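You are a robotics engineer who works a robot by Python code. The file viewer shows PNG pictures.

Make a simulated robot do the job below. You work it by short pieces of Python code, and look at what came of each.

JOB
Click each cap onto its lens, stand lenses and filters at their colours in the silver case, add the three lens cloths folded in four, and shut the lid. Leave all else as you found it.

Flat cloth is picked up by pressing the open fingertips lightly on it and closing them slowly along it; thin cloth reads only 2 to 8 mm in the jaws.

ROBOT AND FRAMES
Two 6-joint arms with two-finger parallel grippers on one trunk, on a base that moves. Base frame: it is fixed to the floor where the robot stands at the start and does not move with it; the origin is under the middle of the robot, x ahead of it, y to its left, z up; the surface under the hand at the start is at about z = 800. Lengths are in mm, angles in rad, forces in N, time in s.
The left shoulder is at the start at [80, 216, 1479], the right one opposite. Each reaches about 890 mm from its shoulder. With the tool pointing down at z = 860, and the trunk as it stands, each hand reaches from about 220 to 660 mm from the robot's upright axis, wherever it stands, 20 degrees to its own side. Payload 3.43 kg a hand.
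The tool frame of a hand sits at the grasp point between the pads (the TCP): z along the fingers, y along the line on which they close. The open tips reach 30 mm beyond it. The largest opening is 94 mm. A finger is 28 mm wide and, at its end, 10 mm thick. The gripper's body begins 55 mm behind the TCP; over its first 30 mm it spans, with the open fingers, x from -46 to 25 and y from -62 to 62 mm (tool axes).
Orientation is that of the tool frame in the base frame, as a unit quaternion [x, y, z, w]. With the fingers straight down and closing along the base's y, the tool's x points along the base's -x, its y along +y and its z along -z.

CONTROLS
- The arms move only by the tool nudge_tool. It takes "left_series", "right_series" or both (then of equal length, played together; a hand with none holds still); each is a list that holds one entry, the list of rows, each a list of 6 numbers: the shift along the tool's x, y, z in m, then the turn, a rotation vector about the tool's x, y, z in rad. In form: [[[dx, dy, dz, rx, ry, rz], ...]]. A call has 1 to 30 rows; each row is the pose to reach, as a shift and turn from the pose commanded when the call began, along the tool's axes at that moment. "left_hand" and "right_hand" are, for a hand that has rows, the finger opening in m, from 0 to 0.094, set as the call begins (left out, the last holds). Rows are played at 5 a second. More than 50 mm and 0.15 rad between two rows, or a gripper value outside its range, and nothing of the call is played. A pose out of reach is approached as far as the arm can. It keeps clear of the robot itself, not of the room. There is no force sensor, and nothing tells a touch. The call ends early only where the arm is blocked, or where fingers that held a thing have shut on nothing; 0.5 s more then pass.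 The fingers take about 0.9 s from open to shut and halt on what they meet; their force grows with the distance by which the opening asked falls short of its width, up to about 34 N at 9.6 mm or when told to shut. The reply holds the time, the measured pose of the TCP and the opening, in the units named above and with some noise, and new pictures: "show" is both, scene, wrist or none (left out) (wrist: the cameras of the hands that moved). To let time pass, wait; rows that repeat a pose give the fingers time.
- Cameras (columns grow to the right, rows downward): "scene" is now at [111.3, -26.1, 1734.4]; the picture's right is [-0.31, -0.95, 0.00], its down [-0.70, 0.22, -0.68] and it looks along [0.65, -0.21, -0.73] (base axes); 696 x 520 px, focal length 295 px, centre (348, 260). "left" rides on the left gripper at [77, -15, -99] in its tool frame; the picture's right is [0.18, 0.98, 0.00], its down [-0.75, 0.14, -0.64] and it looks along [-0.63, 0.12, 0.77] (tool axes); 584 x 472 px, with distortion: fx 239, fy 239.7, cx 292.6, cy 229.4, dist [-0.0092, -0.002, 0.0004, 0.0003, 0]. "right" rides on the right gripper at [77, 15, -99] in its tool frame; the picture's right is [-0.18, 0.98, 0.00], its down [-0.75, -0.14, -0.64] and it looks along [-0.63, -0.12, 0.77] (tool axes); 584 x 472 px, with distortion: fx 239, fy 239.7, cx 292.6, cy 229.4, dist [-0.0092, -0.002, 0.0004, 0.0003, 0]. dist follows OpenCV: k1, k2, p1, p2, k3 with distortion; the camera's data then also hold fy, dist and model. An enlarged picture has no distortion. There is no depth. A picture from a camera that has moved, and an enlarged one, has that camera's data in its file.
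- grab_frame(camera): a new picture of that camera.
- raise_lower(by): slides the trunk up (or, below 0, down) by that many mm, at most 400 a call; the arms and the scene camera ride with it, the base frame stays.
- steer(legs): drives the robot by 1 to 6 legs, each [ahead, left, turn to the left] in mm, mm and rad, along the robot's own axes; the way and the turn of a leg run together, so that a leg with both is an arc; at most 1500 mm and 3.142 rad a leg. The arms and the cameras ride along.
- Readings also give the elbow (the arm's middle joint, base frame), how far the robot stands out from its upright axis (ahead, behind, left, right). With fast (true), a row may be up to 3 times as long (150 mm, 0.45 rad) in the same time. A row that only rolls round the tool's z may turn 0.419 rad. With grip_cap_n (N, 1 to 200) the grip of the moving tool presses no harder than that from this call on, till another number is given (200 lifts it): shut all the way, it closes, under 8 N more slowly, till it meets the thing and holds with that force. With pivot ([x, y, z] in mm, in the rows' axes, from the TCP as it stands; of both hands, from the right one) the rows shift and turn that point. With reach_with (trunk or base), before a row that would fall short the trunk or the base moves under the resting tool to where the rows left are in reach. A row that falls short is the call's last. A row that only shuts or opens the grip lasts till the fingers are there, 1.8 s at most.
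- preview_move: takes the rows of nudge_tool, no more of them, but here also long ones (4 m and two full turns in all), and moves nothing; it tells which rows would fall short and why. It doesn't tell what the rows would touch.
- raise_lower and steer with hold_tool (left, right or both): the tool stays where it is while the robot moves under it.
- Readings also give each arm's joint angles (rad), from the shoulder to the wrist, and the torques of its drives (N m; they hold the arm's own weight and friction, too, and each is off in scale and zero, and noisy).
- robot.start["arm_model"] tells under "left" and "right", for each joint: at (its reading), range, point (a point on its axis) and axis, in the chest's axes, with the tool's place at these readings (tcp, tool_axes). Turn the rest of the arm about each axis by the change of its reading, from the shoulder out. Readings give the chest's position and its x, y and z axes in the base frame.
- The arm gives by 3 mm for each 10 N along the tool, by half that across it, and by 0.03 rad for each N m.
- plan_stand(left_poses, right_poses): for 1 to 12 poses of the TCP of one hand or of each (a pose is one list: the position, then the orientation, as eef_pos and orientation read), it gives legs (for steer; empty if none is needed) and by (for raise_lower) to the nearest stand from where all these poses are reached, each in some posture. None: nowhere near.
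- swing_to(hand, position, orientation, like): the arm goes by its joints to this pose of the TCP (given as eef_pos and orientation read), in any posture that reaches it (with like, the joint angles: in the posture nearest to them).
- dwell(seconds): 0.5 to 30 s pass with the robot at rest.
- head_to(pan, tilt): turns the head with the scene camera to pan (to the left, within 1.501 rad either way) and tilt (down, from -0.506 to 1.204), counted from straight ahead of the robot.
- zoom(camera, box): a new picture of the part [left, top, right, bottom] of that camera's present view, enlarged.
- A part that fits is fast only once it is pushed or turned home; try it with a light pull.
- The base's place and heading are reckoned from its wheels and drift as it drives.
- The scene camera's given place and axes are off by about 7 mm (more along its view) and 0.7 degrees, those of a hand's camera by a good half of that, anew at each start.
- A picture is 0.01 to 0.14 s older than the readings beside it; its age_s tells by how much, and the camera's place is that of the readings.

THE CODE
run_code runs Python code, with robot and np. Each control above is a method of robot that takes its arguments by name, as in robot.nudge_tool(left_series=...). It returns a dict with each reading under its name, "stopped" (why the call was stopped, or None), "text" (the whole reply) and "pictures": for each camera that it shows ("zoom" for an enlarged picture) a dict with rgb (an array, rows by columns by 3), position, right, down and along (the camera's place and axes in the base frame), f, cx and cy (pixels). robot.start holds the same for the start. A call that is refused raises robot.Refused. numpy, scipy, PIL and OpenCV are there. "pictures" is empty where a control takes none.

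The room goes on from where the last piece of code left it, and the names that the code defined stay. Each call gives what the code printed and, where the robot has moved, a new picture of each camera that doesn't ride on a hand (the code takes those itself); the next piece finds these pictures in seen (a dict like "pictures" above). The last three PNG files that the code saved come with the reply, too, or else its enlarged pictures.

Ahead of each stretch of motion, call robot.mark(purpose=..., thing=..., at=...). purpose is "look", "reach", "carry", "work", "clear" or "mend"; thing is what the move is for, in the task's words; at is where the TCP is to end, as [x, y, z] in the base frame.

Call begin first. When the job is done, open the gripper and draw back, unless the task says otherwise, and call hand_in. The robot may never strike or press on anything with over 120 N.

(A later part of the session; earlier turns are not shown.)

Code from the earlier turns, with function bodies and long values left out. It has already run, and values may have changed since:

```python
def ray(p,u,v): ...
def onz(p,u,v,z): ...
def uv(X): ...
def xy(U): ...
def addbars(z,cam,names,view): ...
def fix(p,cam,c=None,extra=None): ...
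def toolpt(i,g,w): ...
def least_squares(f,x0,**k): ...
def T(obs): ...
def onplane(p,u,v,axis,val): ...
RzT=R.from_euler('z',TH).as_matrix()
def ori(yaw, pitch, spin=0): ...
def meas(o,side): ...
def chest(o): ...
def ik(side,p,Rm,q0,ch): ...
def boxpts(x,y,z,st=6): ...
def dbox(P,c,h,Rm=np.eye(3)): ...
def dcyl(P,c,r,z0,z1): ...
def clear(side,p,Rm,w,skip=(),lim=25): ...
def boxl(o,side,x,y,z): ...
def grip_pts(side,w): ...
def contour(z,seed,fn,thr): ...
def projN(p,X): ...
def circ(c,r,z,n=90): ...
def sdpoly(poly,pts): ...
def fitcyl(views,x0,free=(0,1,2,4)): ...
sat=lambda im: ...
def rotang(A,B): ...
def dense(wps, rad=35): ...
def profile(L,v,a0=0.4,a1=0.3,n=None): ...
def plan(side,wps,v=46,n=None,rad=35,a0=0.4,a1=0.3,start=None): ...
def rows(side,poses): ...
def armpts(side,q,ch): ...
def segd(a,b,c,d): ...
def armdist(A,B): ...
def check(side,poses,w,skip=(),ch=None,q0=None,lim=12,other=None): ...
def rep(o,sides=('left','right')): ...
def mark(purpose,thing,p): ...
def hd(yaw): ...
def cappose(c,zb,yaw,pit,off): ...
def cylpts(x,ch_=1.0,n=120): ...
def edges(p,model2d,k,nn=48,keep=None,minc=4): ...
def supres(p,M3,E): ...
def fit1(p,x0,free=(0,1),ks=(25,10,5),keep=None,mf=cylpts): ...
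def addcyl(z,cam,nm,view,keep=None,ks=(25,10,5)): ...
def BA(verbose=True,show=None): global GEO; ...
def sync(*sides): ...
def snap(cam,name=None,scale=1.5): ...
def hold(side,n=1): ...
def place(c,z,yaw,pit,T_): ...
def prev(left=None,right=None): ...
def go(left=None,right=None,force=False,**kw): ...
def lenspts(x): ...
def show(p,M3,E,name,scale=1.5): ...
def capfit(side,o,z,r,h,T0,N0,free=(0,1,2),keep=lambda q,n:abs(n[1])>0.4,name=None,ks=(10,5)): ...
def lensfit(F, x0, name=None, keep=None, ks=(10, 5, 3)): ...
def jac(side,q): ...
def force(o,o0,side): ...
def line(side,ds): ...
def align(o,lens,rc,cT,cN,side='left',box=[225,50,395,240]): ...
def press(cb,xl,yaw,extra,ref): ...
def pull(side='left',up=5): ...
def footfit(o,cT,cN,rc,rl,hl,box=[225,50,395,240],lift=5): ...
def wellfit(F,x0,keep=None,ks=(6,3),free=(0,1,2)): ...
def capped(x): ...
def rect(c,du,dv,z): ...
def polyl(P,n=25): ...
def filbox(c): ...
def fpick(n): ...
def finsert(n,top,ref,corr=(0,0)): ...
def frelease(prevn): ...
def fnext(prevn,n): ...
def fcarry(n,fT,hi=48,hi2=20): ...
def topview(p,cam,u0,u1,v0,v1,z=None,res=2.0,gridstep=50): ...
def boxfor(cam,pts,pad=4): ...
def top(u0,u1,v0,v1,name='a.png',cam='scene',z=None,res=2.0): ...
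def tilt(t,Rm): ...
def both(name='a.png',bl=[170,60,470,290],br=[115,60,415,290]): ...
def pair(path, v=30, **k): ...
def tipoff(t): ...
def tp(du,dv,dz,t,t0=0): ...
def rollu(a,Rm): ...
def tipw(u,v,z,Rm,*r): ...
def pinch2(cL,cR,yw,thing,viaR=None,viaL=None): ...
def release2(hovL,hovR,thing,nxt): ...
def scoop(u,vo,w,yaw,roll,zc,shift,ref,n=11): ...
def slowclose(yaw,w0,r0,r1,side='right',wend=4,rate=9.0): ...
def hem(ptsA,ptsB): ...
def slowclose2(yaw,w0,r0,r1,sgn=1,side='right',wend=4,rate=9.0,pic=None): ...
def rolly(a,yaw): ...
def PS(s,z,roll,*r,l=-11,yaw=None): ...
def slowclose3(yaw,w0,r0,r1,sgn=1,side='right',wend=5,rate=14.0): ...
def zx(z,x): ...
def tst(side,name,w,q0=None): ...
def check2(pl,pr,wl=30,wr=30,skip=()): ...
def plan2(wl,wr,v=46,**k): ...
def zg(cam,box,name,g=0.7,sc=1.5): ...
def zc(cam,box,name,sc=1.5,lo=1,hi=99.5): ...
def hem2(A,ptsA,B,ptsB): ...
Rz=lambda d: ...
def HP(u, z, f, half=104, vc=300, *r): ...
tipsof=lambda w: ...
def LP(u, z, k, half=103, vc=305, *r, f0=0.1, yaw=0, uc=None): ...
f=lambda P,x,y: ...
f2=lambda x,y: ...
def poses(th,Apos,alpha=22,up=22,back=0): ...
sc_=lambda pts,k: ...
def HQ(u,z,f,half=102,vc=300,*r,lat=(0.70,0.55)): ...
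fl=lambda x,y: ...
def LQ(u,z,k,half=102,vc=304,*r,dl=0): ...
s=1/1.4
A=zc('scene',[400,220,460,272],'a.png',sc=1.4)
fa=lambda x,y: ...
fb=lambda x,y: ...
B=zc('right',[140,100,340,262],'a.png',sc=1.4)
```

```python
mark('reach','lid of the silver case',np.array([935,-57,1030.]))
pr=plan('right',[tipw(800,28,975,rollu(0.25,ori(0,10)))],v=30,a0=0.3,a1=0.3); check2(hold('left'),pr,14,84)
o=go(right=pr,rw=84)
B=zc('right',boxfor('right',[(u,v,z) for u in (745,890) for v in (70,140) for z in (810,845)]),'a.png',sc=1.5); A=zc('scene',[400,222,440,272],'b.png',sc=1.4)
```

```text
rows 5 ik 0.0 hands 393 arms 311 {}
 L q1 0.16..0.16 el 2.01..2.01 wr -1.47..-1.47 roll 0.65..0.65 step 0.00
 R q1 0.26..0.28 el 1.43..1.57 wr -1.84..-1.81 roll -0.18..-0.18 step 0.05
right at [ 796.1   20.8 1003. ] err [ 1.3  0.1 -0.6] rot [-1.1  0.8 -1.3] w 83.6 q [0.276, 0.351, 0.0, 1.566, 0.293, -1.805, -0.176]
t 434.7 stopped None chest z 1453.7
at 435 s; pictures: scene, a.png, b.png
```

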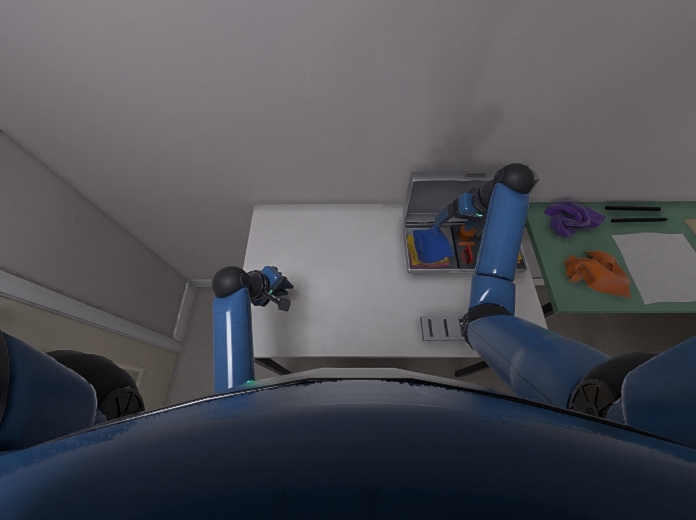

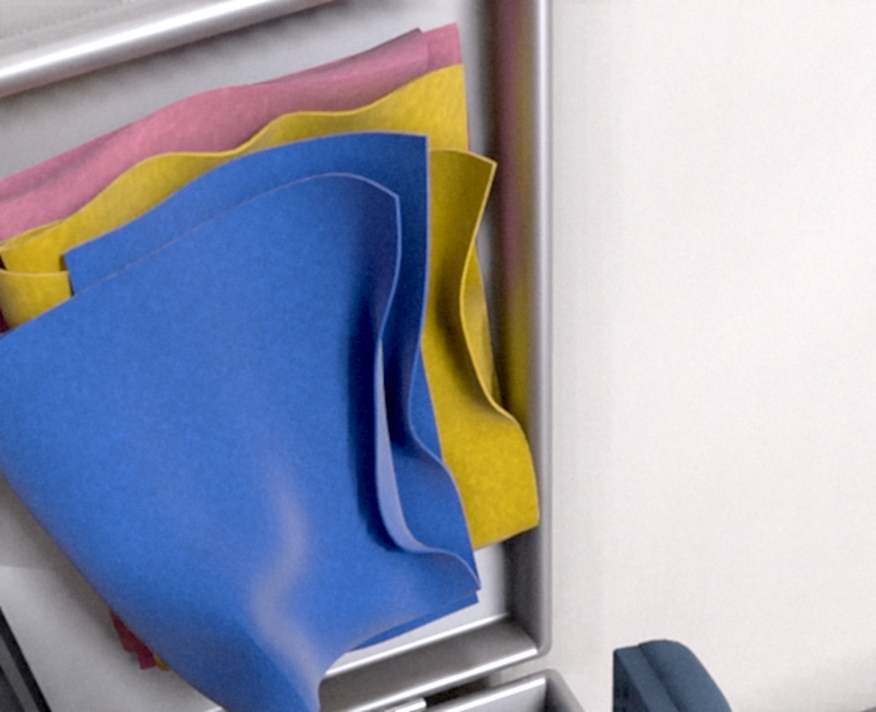

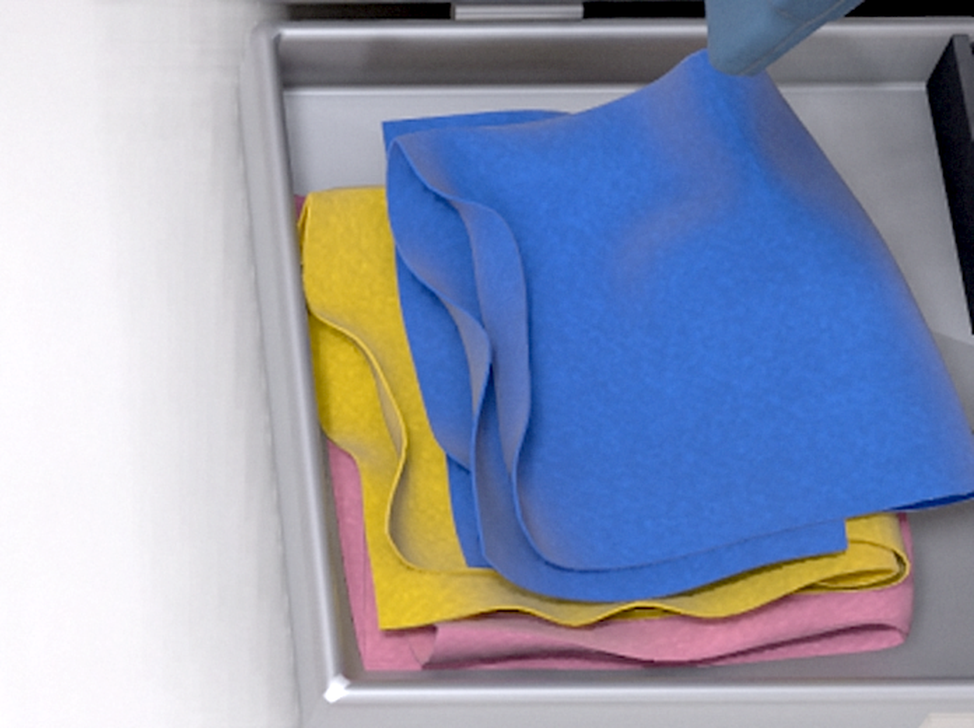

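```python
fb=lambda x,y:(B,x/1.5,y/1.5)
print('yellow corner',T([fa(309,194),fb(539,523)]))
hem2(A,sc_([(303,240),(304,280),(310,312)],1.4),B,sc_([(539,523),(535,480),(528,445),(515,418),(495,400)],1.5))
print('rim inner',uv(onz(A,294*s,194*s,830)),uv(onz(B,535/1.5,523/1.5,830)),'rim outer',uv(onz(B,552/1.5,523/1.5,830)))
print('rim corner',T([fa(277,34),fb(540,650)]))
B2=zc('right',[220,150,420,300],'a.png',sc=1.5)
```

```text
yellow corner (array([852.8, 124.6, 835.4]), [0.6, 0.6])
(216.42857142857144, 171.42857142857144) [357. 320.] [842.9 126.  830. ] [0.1 0.1]
(217.14285714285717, 200.0) [352. 296.] [834.5 125.9 825.9] [0. 0.]
(221.42857142857144, 222.85714285714286) [344. 280.] [828.6 124.3 821.5] [0.1 0.1]
rim inner [855.3 126.9 830. ] [856.3 125.8 830. ] rim outer [858.1 131.3 830. ]
rim corner (array([900.6, 126.6, 830.4]), [0.8, 0.8])
at 435 s; pictures: a.png
```

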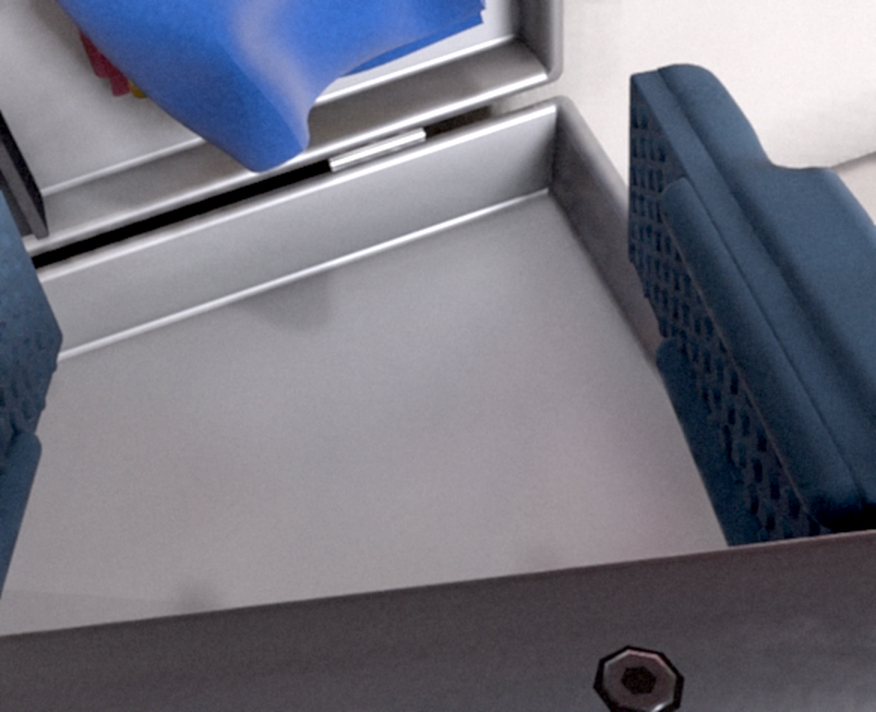

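```python
print('blue far corner',T([fa(715,47),(B2,268/1.5,170/1.5)]))
pr=plan('right',[tipw(890,-57,1062,ori(0,45))],v=40,a0=0.3,a1=0.3); check2(hold('left'),pr,14,84); t=prev(None,pr); print(t[:200])
if 'every row' in t:
    o=go(right=pr); Oref=o
    snap('right','a.png',1.5); A=zc('scene',[440,155,545,200],'b.png',sc=1.4)
```

```text
blue far corner (array([878.1,  32.8, 858.5]), [1.6, 1.6])
rows 8 ik 0.0 hands 431 arms 311 {}
 L q1 0.16..0.16 el 2.01..2.01 wr -1.47..-1.47 roll 0.65..0.65 step 0.00
 R q1 0.28..0.36 el 1.59..1.73 wr -1.79..-1.29 roll -0.34..-0.18 step 0.10
every row is in reach
right at [ 870.5  -58.1 1082.5] err [ 1.7 -1.1 -0.7] rot [5.5 5.7 2.2] w 83.6 q [0.361, 0.312, 0.0, 1.719, 0.271, -1.299, -0.34]
t 436.7 stopped None chest z 1453.7
at 437 s; pictures: scene, a.png, b.png
```

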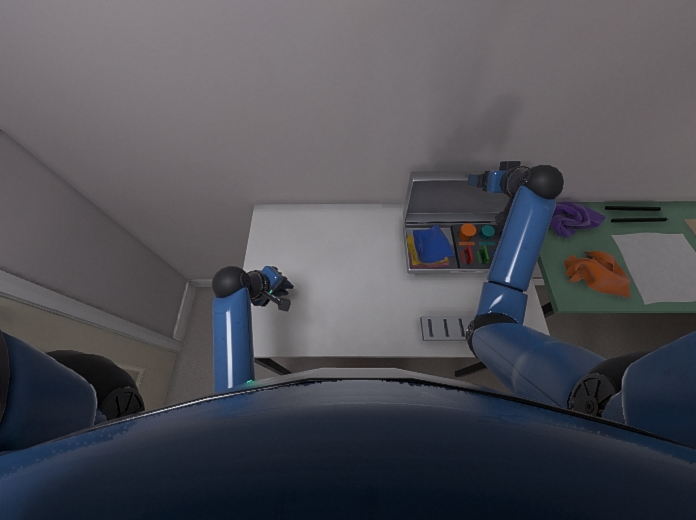

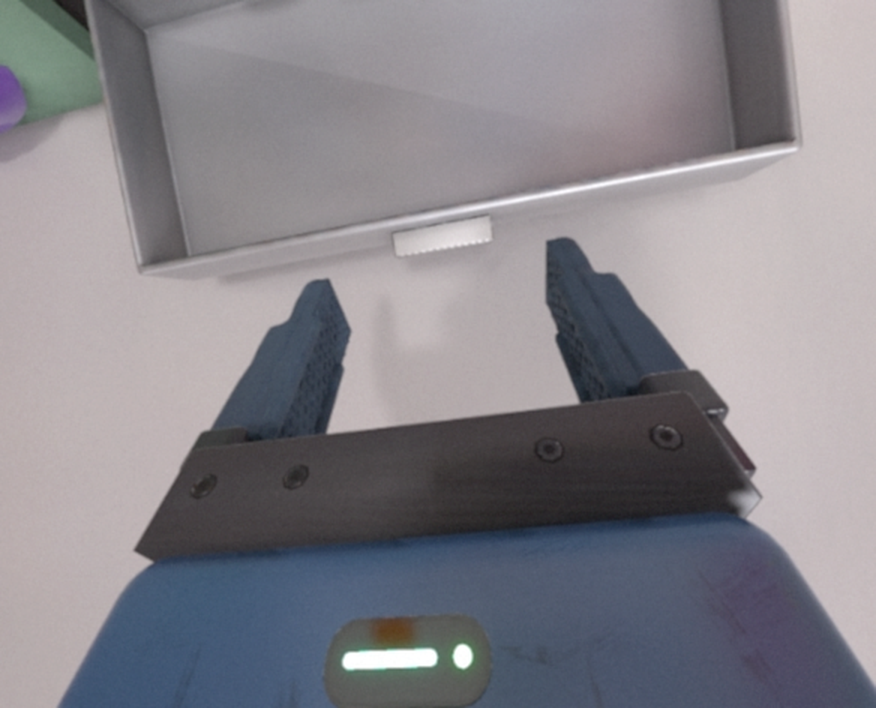

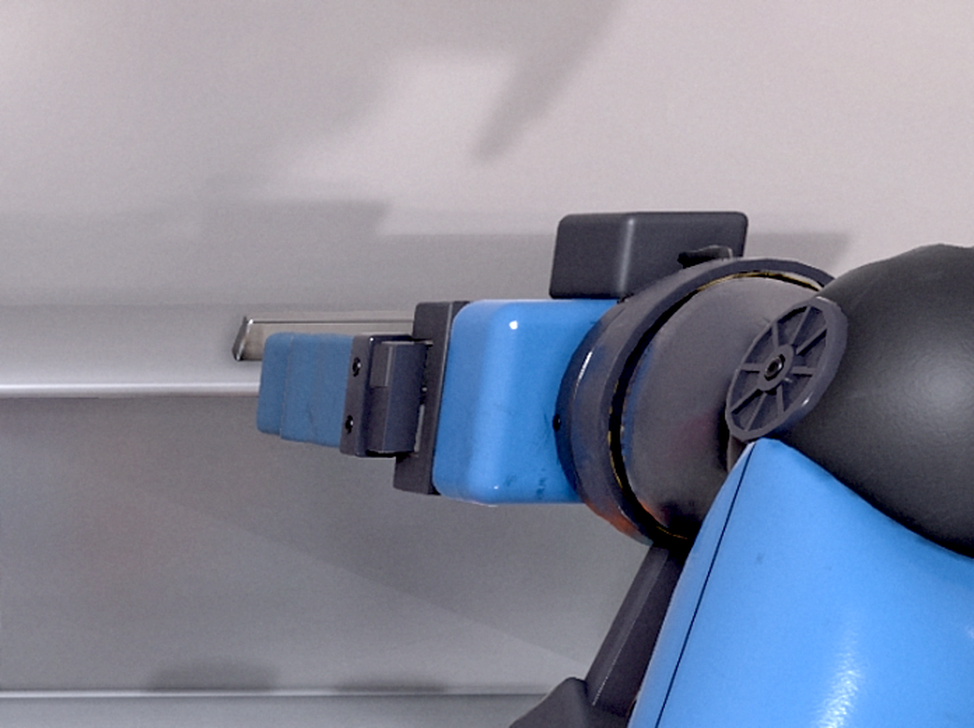

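```python
Bt=zc('right',[245,120,345,190],'a.png',sc=1.3); At=zc('scene',[458,167,478,184],'b.png',sc=1); Bl=zg('right',[40,0,560,230],'c.png',sc=1.6)
```

```text
at 437 s; pictures: a.png, b.png, c.png
```

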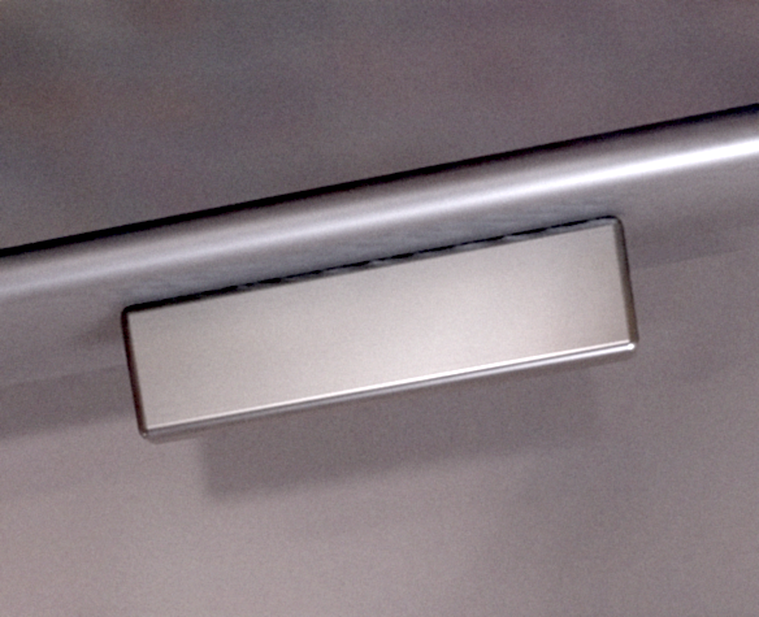

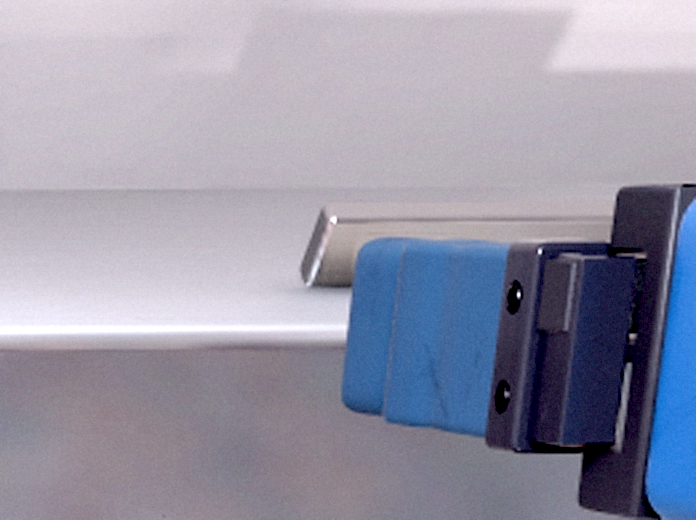

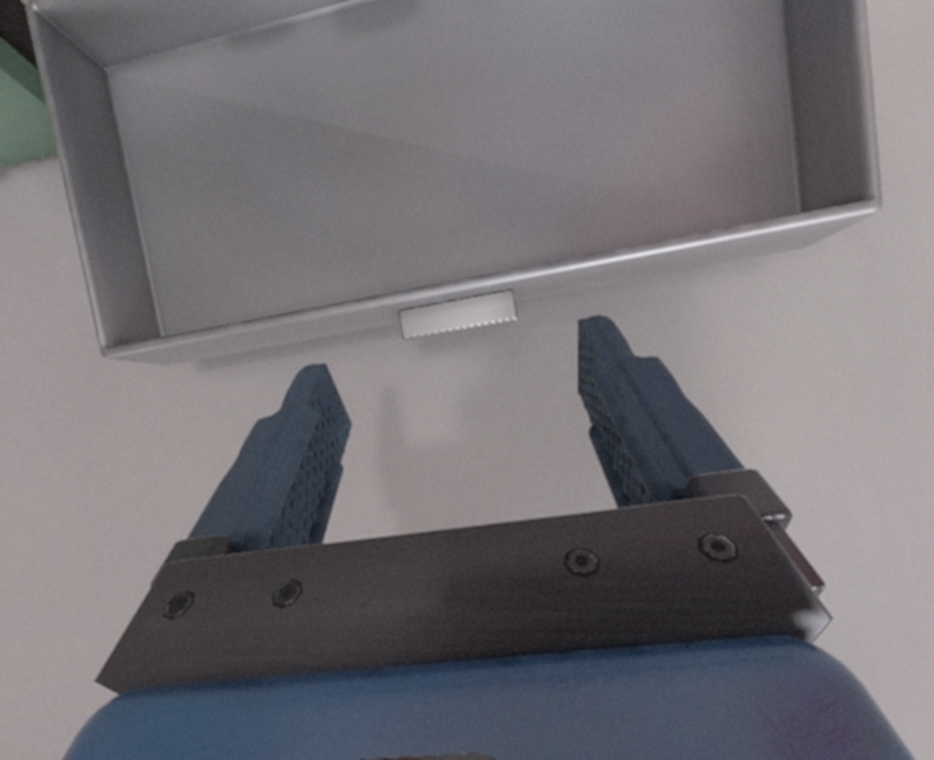

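```python
Al=zg('scene',[398,165,425,230],'a.png',sc=1.4)
print('tab top L',T([(At,333,218),(Bt,632/1.3,346/1.3)])); print('tab base L',T([(At,312,286),(Bt,620/1.3,218/1.3)])); print('tab back top L',uv(onz(At,326,206,1015)))
for p in [(144,433),(126,311)]:
    o_,d_=ray(Bt,p[0]/1.3,p[1]/1.3); o_=uv(o_); d_=RzT.T@d_; print([np.round(o_+d_*(u-o_[0])/d_[0],1) for u in (960,965)])
```

```text
tab top L (array([ 952.3,  -28.6, 1021.2]), [0.3, 0.3])
tab base L (array([ 947.8,  -28.2, 1008.1]), [0.1, 0.1])
tab back top L [ 960.9  -30.8 1015. ]
[array([ 960. ,  -88.1, 1018.6]), array([ 965. ,  -89.2, 1016.7])]
[array([ 960. ,  -88.4, 1002.9]), array([ 965. ,  -89.5, 1000.6])]
at 437 s; pictures: a.png
```

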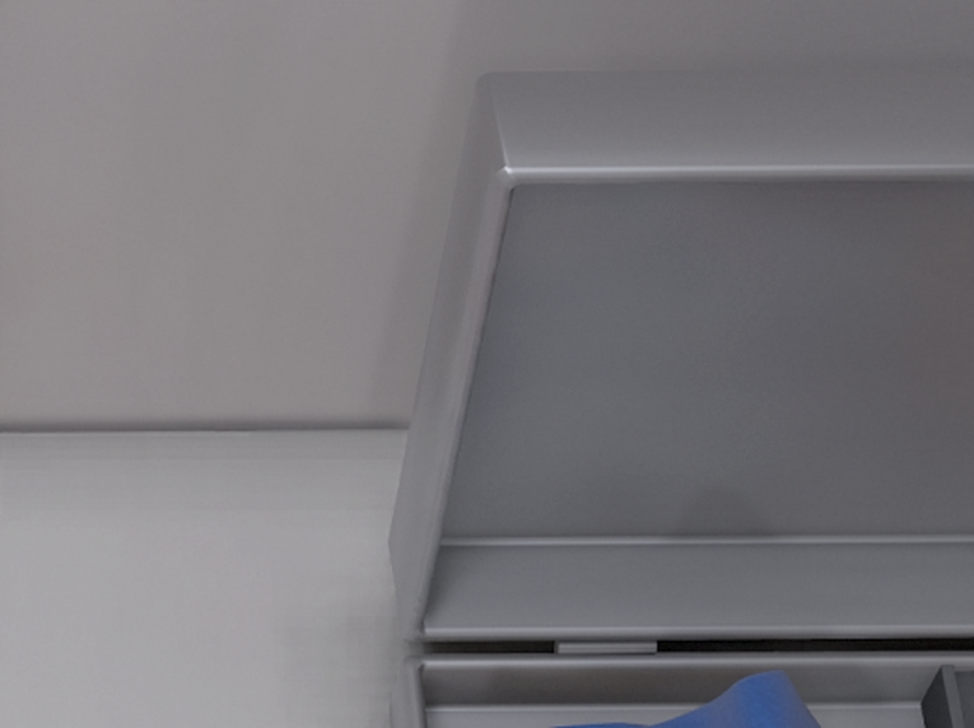

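```python
f6=lambda x,y:(Bl,x/1.6,y/1.6); f4=lambda x,y:(Al,x*s,y*s)
print('rim top L',T([f4(506,172),f6(876,208)])); print('back top L',T([f4(482,76),f6(803,252)]))
for n,p in [('lid rim bottom',(420,634)),('body rim back',(420,660)),('hinge',(556,648))]: print(n,[np.round(uv(onz(Al,p[0]*s,p[1]*s,z)),1) for z in (828,832,836)])
print('hinge L',T([f4(556,648),(B2,425/1.5,134/1.5)]),'lid rim bottom',T([f4(424,634),(B2,556/1.5,104/1.5)]))
o_,d_=ray(Bl,104/1.6,353/1.6); o_=uv(o_); d_=RzT.T@d_; print('rim top R',[np.round(o_+d_*(u-o_[0])/d_[0],1) for u in (938,941,944)])
```

```text
rim top L (array([ 940.2,  128.9, 1005.3]), [0.5, 0.5])
back top L (array([ 981.6,  129.2, 1000.1]), [2.5, 2.5])
lid rim bottom [array([912.5, 125.5, 828. ]), array([909.8, 126.4, 832. ]), array([907.1, 127.3, 836. ])]
body rim back [array([902.9, 126.4, 828. ]), array([900.2, 127.3, 832. ]), array([897.5, 128.2, 836. ])]
hinge [array([906.9,  83.9, 828. ]), array([904.2,  85. , 832. ]), array([901.5,  86.1, 836. ])]
hinge L (array([905.5,  84.6, 831.9]), [1.0, 1.0]) lid rim bottom (array([907.7, 126. , 836.1]), [0.6, 0.6])
rim top R [array([ 938. , -243.8, 1005.8]), array([ 941. , -246.9, 1004.4]), array([ 944. , -250.1, 1002.9])]
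at 437 s; pictures: none, as the robot has not moved
```

```python
Rp=ori(0,10); sync('right')
wp=[tipw(852,5,935,ori(0,18),40),tipw(866,30,875,Rp,12),tipw(866,30,819,Rp)]
pr=plan('right',wp,v=34,a0=0.3,a1=0.75); check2(hold('left'),pr,14,2,('case',)); t=prev(None,pr); print(t[:200],[round(tipsof(w)[2]) for w in pr])
if 'every row' in t:
    mark('work','lens cloths',pr[-1][0])
    o=go(right=pr,rw=0,grip_cap_n=20); print(force(o,Oref,'right')[0])
    zc('right',[150,40,450,290],'a.png',sc=1.2)
    o=go(right=plan('right',[tipw(862,28,850,Rp,10),tipw(835,14,880,Rp)],v=22,a0=0.25,a1=0.25))
    B=zc('right',[130,20,480,300],'b.png',sc=1.4); A=zc('scene',[400,212,460,272],'c.png',sc=1.2)
```

```text
rows 10 ik 0.0 hands 422 arms 311 {}
 L q1 0.16..0.16 el 2.01..2.01 wr -1.47..-1.47 roll 0.65..0.65 step 0.00
 R q1 0.13..0.35 el 0.76..1.71 wr -1.47..-1.14 roll -0.33..-0.14 step 0.20
every row is in reach [1053, 1037, 1013, 986, 960, 933, 905, 875, 843, 819]
right at [862.5  30.5 850.1] err [1.7 0.5 1.6] rot [ 0.9 -1.7 -0.4] w 18.8 q [0.131, 0.565, 0.0, 0.749, 0.028, -1.141, -0.147]
t 439.2 stopped None chest z 1453.8
[-2.6 -1.8  2. ]
right at [830.1  14.2 908.7] err [ 0.3  0.2 -0.8] rot [-2.8 -4.3 -0.8] w 4.4 q [0.171, 0.394, 0.0, 1.22, 0.03, -1.438, -0.178]
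t 441.9 stopped None chest z 1453.8
at 442 s; pictures: scene, a.png, b.png, c.png
```

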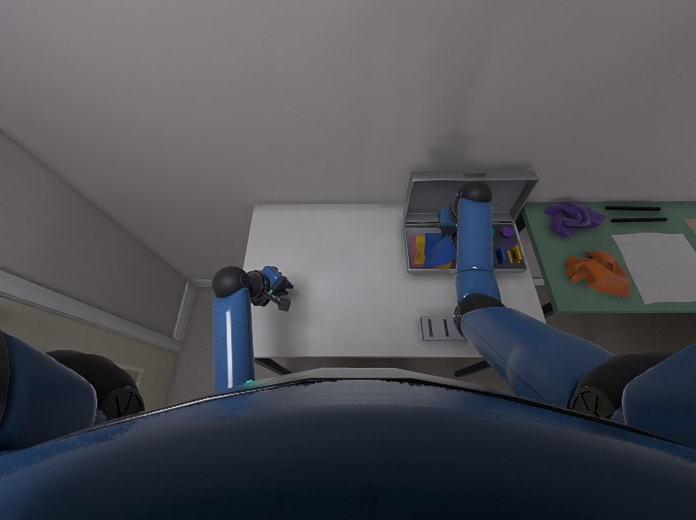

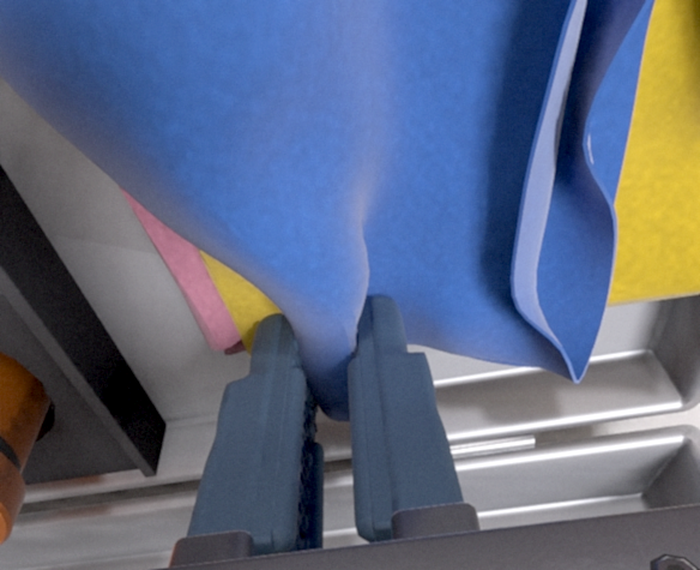

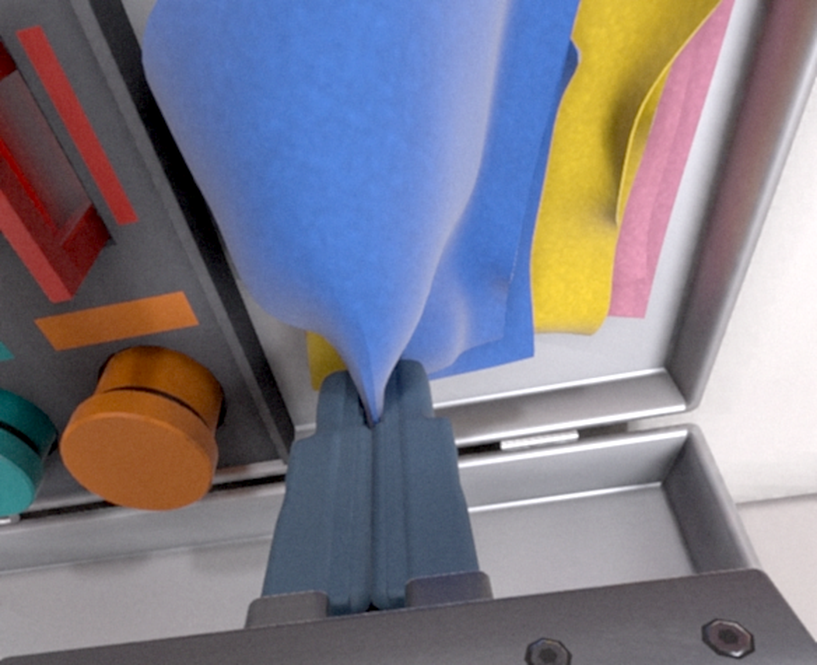

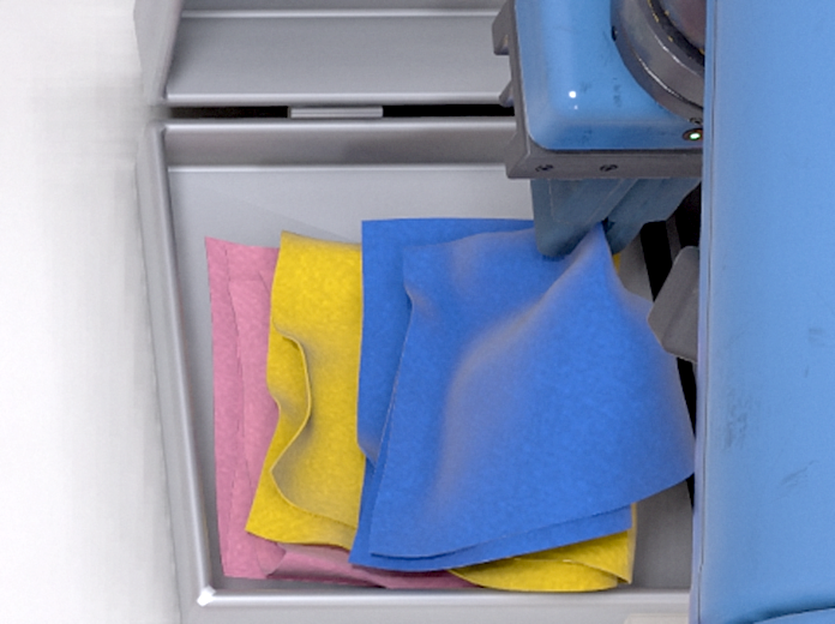

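```python
top(700,930,-80,170,'a.png',z=820,res=3.5); B=zc('right',[100,0,520,300],'b.png',sc=1.7); snap('right','c.png',1.5); print(tipsof(meas(o,'right')))
```

```text
[835.4  14.1 879.2]
at 442 s; pictures: a.png, b.png, c.png
```

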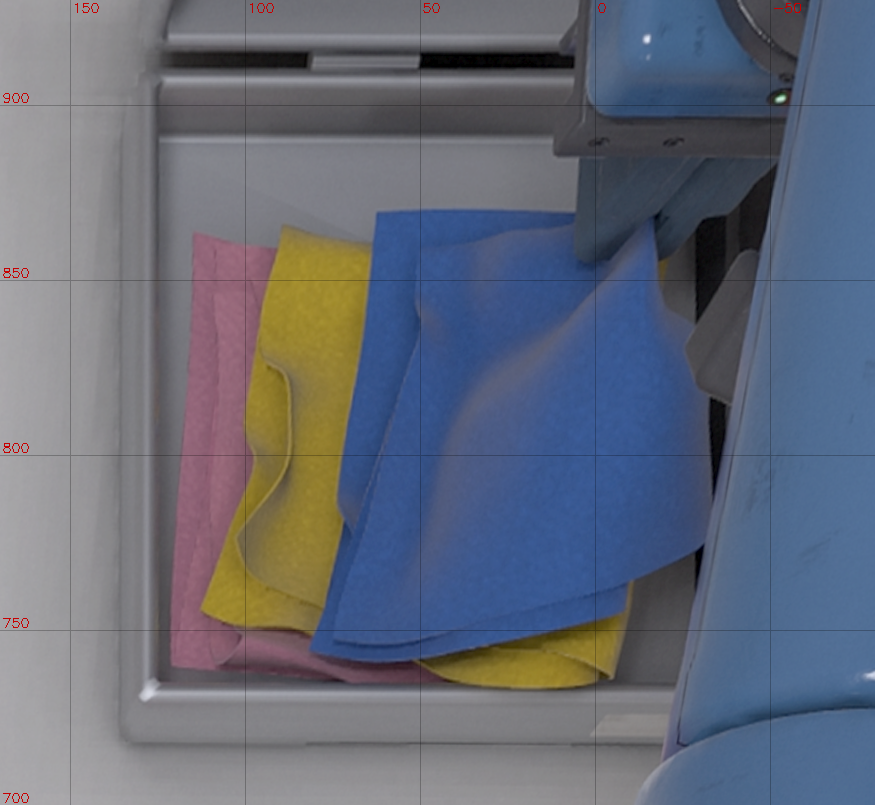

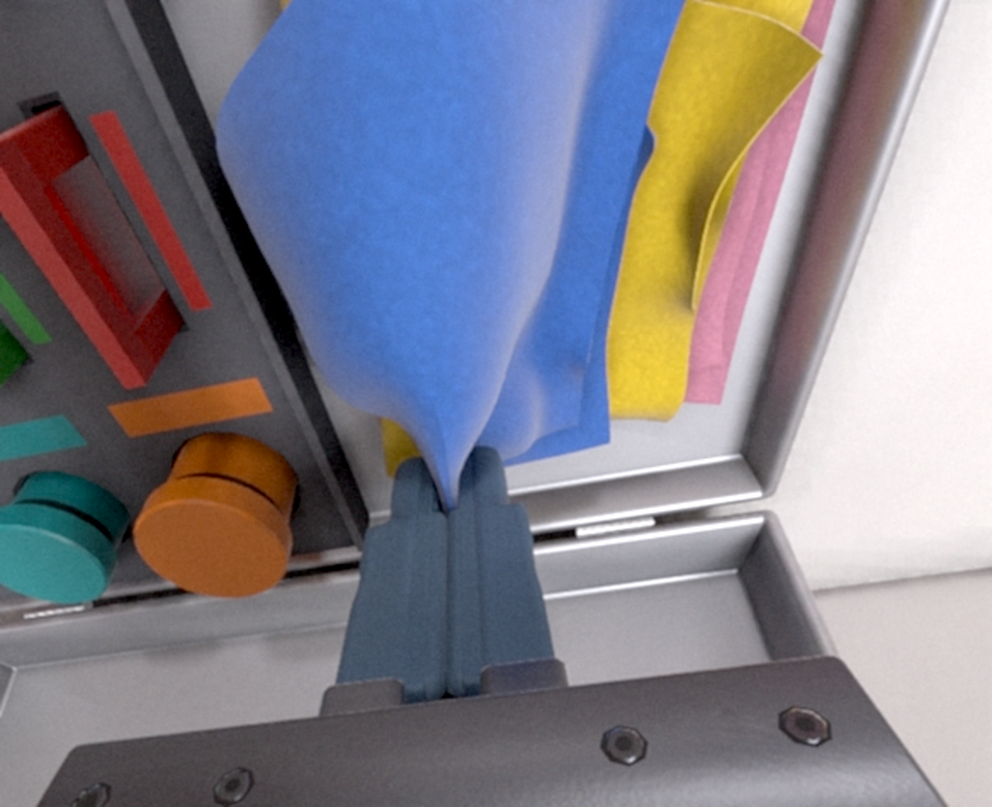

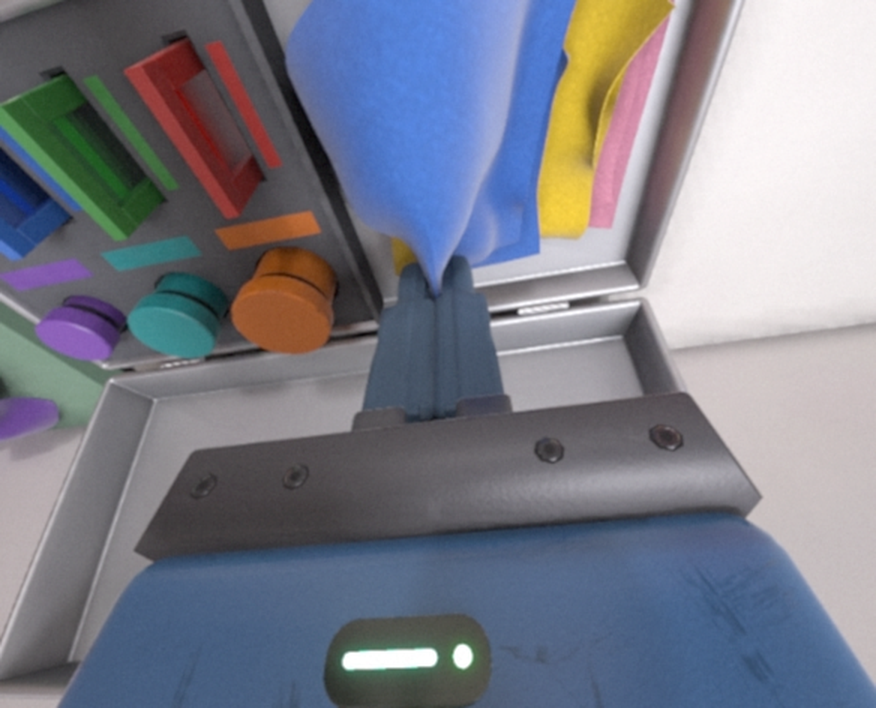

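```python
mark('mend','blue lens cloth',tipw(870,33,827,Rp)[0])
pr=plan('right',[tipw(860,24,860,Rp,12),tipw(871,34,829,Rp)],v=12,a0=0.25,a1=0.25); t=prev(None,pr); print(t[:100])
o=go(right=pr)
top(700,930,-80,170,'a.png',z=820,res=3.5); B=zc('right',[100,0,520,300],'b.png',sc=1.7)
```

```text
every row is in reach
right at [867.   34.5 859.8] err [1.2 0.5 1.3] rot [-2.8 -4.3 -0.8] w 4.4 q [0.122, 0.564, 0.0, 0.787, 0.021, -1.173, -0.134]
t 444.0 stopped None chest z 1453.9
at 444 s; pictures: scene, a.png, b.png
```

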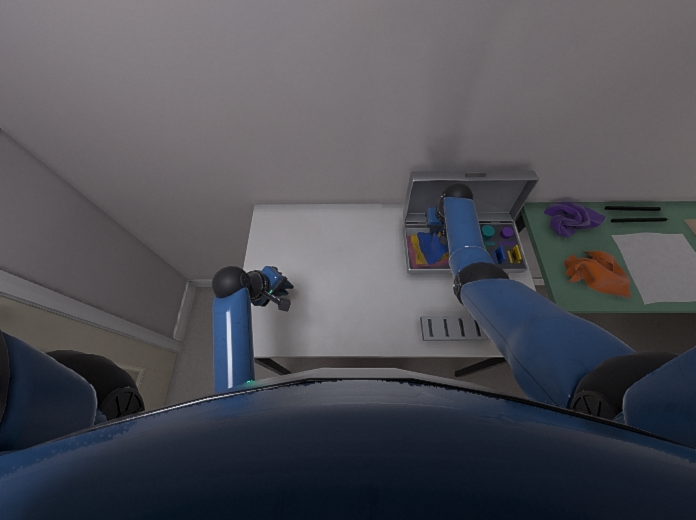

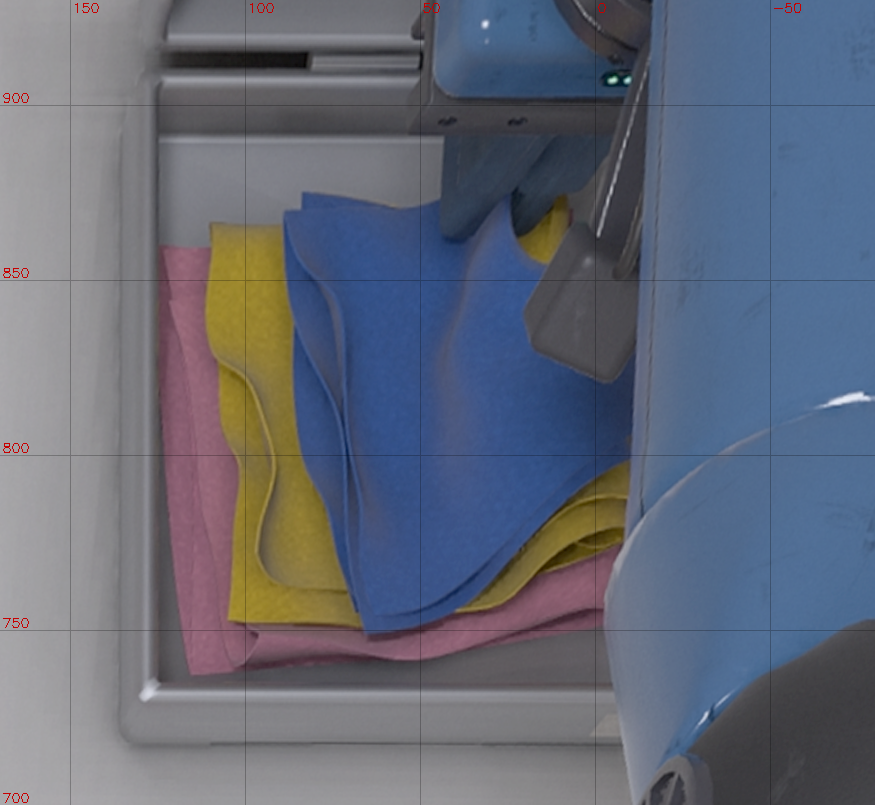

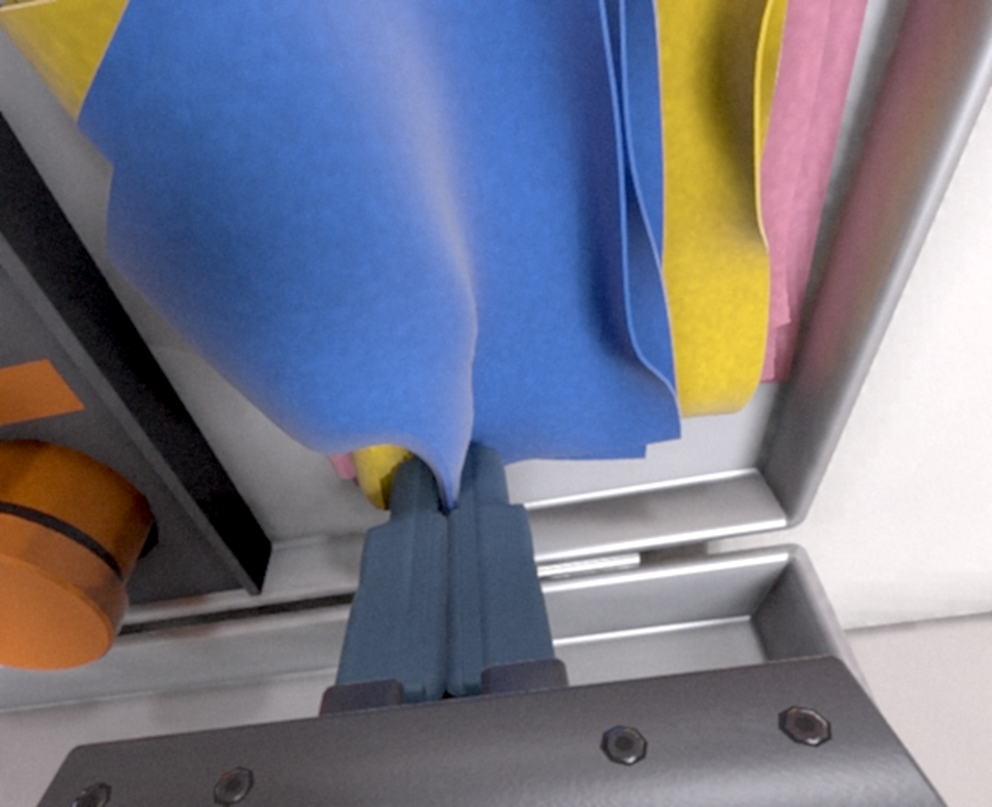

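```python
Rr=rollu(0.45,ori(0,10))
pr=plan('right',[tipw(871,36,828,Rr)],v=36,a0=0.25,a1=0.25); check2(hold('left'),pr,14,14,('case',))
o=go(right=pr,quiet=True)
mark('clear','blue lens cloth',np.array([800,-20,960.]))
o=go(right=hold('right'),rw=14,grip_cap_n=200,quiet=True); print(o['right_gripper_width'])
pr=plan('right',[tipw(868,20,846,Rr,8),tipw(858,6,880,Rr,15),tipw(800,10,960,rollu(0.3,ori(0,10)))],v=22,a0=0.5,a1=0.25); check2(hold('left'),pr,14,14,('case',))
if o['right_gripper_width']>12:
    o=go(right=pr)
    top(700,930,-80,170,'a.png',z=825,res=3.5); B=zc('right',[120,20,440,280],'b.png',sc=1.7); A=zc('scene',[400,215,460,275],'c.png',sc=1.4)
```

```text
rows 8 ik 4.1 hands 426 arms 311 {}
 L q1 0.16..0.16 el 2.01..2.01 wr -1.47..-1.47 roll 0.65..0.65 step 0.00
 R q1 0.13..0.30 el 0.22..0.77 wr -1.17..-1.04 roll -0.55..-0.15 step 0.17
13.6
rows 10 ik 1.4 hands 448 arms 311 {}
 L q1 0.16..0.16 el 2.00..2.00 wr -1.46..-1.46 roll 0.65..0.65 step 0.00
 R q1 0.31..0.36 el 0.22..1.49 wr -1.77..-1.07 roll -0.56..-0.23 step 0.29
right at [793.2   5.  990. ] err [-1.5  3.7  1.8] rot [-25.7  -3.3  -4.3] w 13.6 q [0.319, 0.349, 0.0, 1.522, 0.319, -1.773, -0.218]
t 450.1 stopped None chest z 1453.6
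at 450 s; pictures: scene, a.png, b.png, c.png
```

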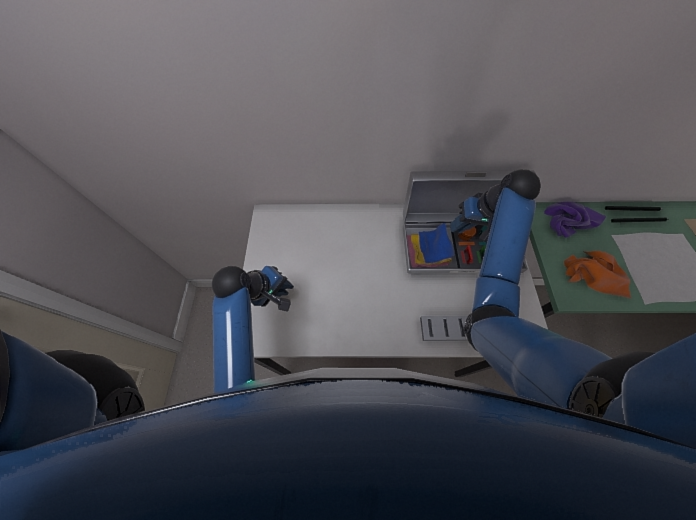

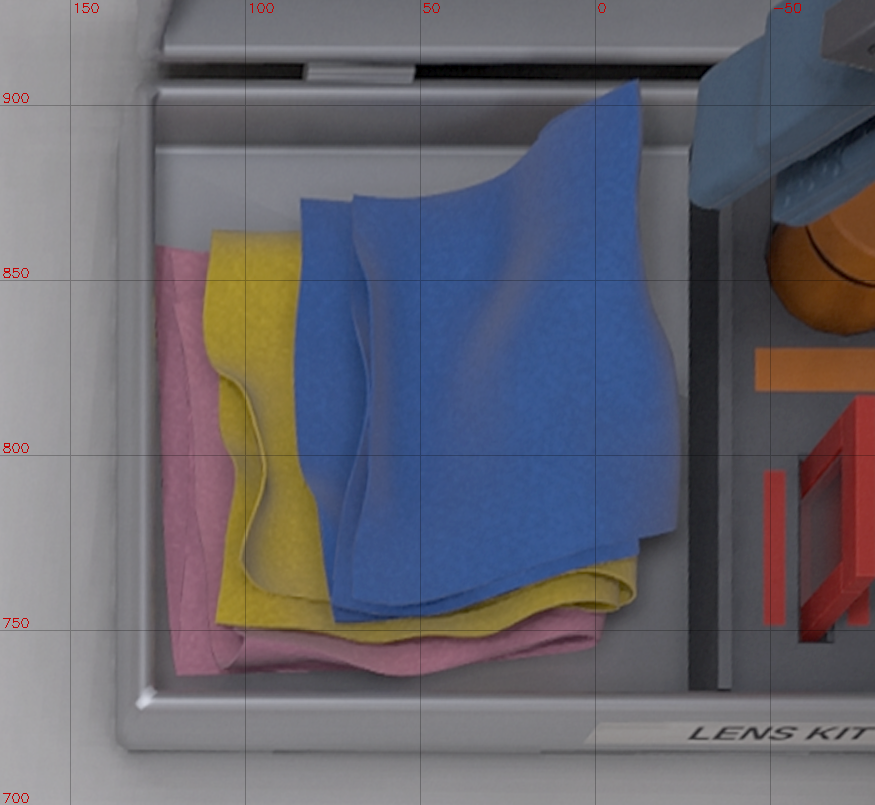

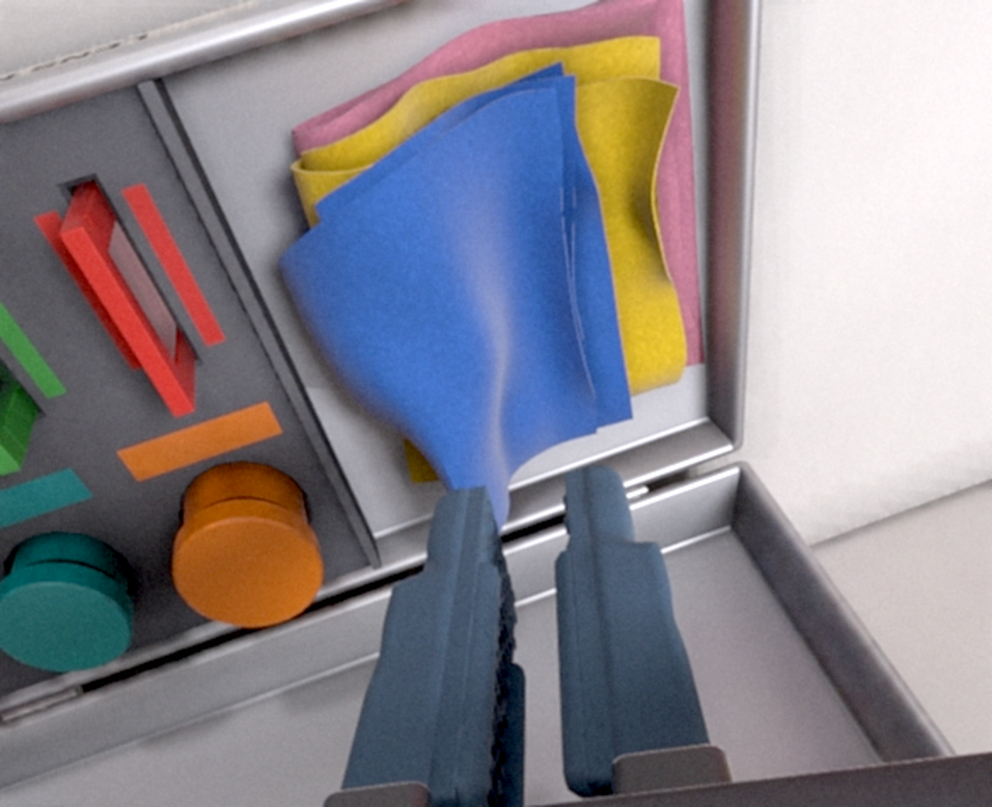

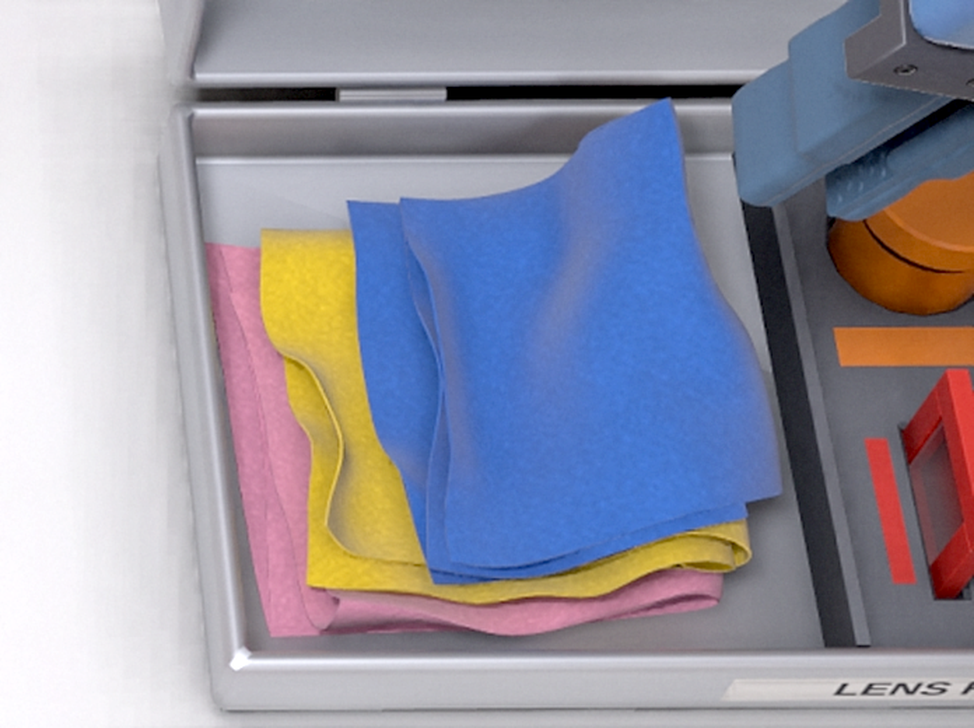

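```python
fa=lambda x,y:(A,x*s,y*s); fb=lambda x,y:(B,x/1.7,y/1.7)
for n,a,b in [('flap far',(401,199),(597,432)),('bottom far',(348,201),(632,418)),('near crease',(780,496),(280,260)),('inner',(747,517),(316,205)),('near top',(450,565),(555,86)),('yellow crease',(752,555),(292,165)),('yellow far L',(261,230),(680,380))]: print(n,T([fa(*a),fb(*b)]))
hem2(A,sc_([(480,197),(540,182),(575,155),(590,132)],1.4),B,sc_([(597,432),(560,444),(530,458),(513,475),(507,500),(507,525)],1.7)); print()
hem2(A,sc_([(778,420),(755,345),(715,270),(695,225),(685,160)],1.4),B,sc_([(280,260),(300,320),(345,390),(400,425),(425,455),(445,490)],1.7)); print()
for z in (850,860,870,880): print(z,uv(onz(A,669*s,98*s,z)))
```

```text
flap far (array([875.2,  68.2, 823.4]), [0.5, 0.5])
bottom far (array([874.2,  83.5, 824. ]), [0.3, 0.3])
near crease (array([779.5, -22.6, 823.3]), [0.7, 0.7])
inner (array([764.3,  -6.3, 840. ]), [0.5, 0.5])
near top (array([758.6,  69.5, 824.6]), [0.6, 0.6])
yellow crease (array([755.9,  -8.4, 833.6]), [0.1, 0.1])
yellow far L (array([868.6, 107.6, 818. ]), [0.4, 0.4])
(342.8571428571429, 140.71428571428572) [327. 263.] [870.3  48.4 830.9] [0. 0.]
(385.7142857142857, 130.0) [304. 277.] [874.3  31.3 832.2] [0. 0.]
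(410.7142857142857, 110.71428571428572) [299. 292.] [876.5  23.8 842.4] [0.1 0.1]
(421.42857142857144, 94.28571428571429) [298. 302.] [880.   20.8 848.6] [0.1 0.1]

(555.7142857142858, 300.0) [179. 193.] [797.6 -22.9 831.8] [0.1 0.1]
(539.2857142857143, 246.42857142857144) [203. 229.] [818.6 -18.7 836.2] [0.1 0.1]
(510.7142857142857, 192.85714285714286) [241. 257.] [830.7  -4.  855.6] [0.1 0.1]
(496.42857142857144, 160.71428571428572) [255. 276.] [844.4  -0.3 857.1] [0.1 0.1]
(489.28571428571433, 114.28571428571429) [262. 288.] [860.1   0.6 856.4] [4.7 4.7]

850 [890.2  -2.3 850. ]
860 [883.5   1.6 860. ]
870 [876.8   5.4 870. ]
880 [870.1   9.3 880. ]
at 450 s; pictures: none, as the robot has not moved
```

```python
sync('right'); mark('mend','blue lens cloth',tipw(862,-2,820,Rp)[0])
pr=plan('right',[tipw(858,14,890,Rp)],v=30,a0=0.3,a1=0.15)
o=go(right=pr,rw=0,grip_cap_n=200); Oref=o
if o['right_gripper_width']<1:
    pr=plan('right',[tipw(862,9,858,Rp,10),tipw(863,-3,830,Rp,6),tipw(863,-4,819,Rp)],v=12,a0=0.2,a1=0.25); check2(hold('left'),pr,14,2,('case',))
    o=go(right=pr); print(force(o,Oref,'right')[0])
    zc('right',[130,20,480,300],'a.png',sc=1.2)
    o=go(right=plan('right',[tipw(862,-5,850,Rp,10),tipw(838,-8,905,rollu(0.15,Rp))],v=22,a0=0.3,a1=0.25))
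    B=zc('right',[130,0,480,280],'b.png',sc=1.4); A=zc('scene',[400,215,460,275],'c.png',sc=1.4)
```

```text
right at [852.9  14.5 918.9] err [ 0.2  0.5 -0.6] rot [-6.   3.5 -0.7] w 0.0 q [0.162, 0.473, 0.0, 1.129, 0.024, -1.433, -0.169]
t 451.9 stopped None chest z 1453.7
rows 10 ik 0.0 hands 432 arms 311 {}
 L q1 0.16..0.16 el 2.01..2.01 wr -1.47..-1.47 roll 0.65..0.65 step 0.00
 R q1 0.17..0.20 el 0.73..1.12 wr -1.42..-1.13 roll -0.22..-0.17 step 0.07
right at [857.8  -3.6 849.8] err [0.1 0.4 1.3] rot [-4.   3.8 -0.6] w 0.0 q [0.195, 0.574, 0.0, 0.735, 0.033, -1.141, -0.213]
t 454.3 stopped None chest z 1453.7
[ 0.1 -0.5 -2.5]
right at [832.9 -12.6 934. ] err [ 0.1 -0.2 -0.2] rot [-2.7 -4.   1.2] w 0.0 q [0.281, 0.445, 0.0, 1.216, 0.19, -1.529, -0.271]
t 456.4 stopped None chest z 1453.6
at 456 s; pictures: scene, a.png, b.png, c.png
```

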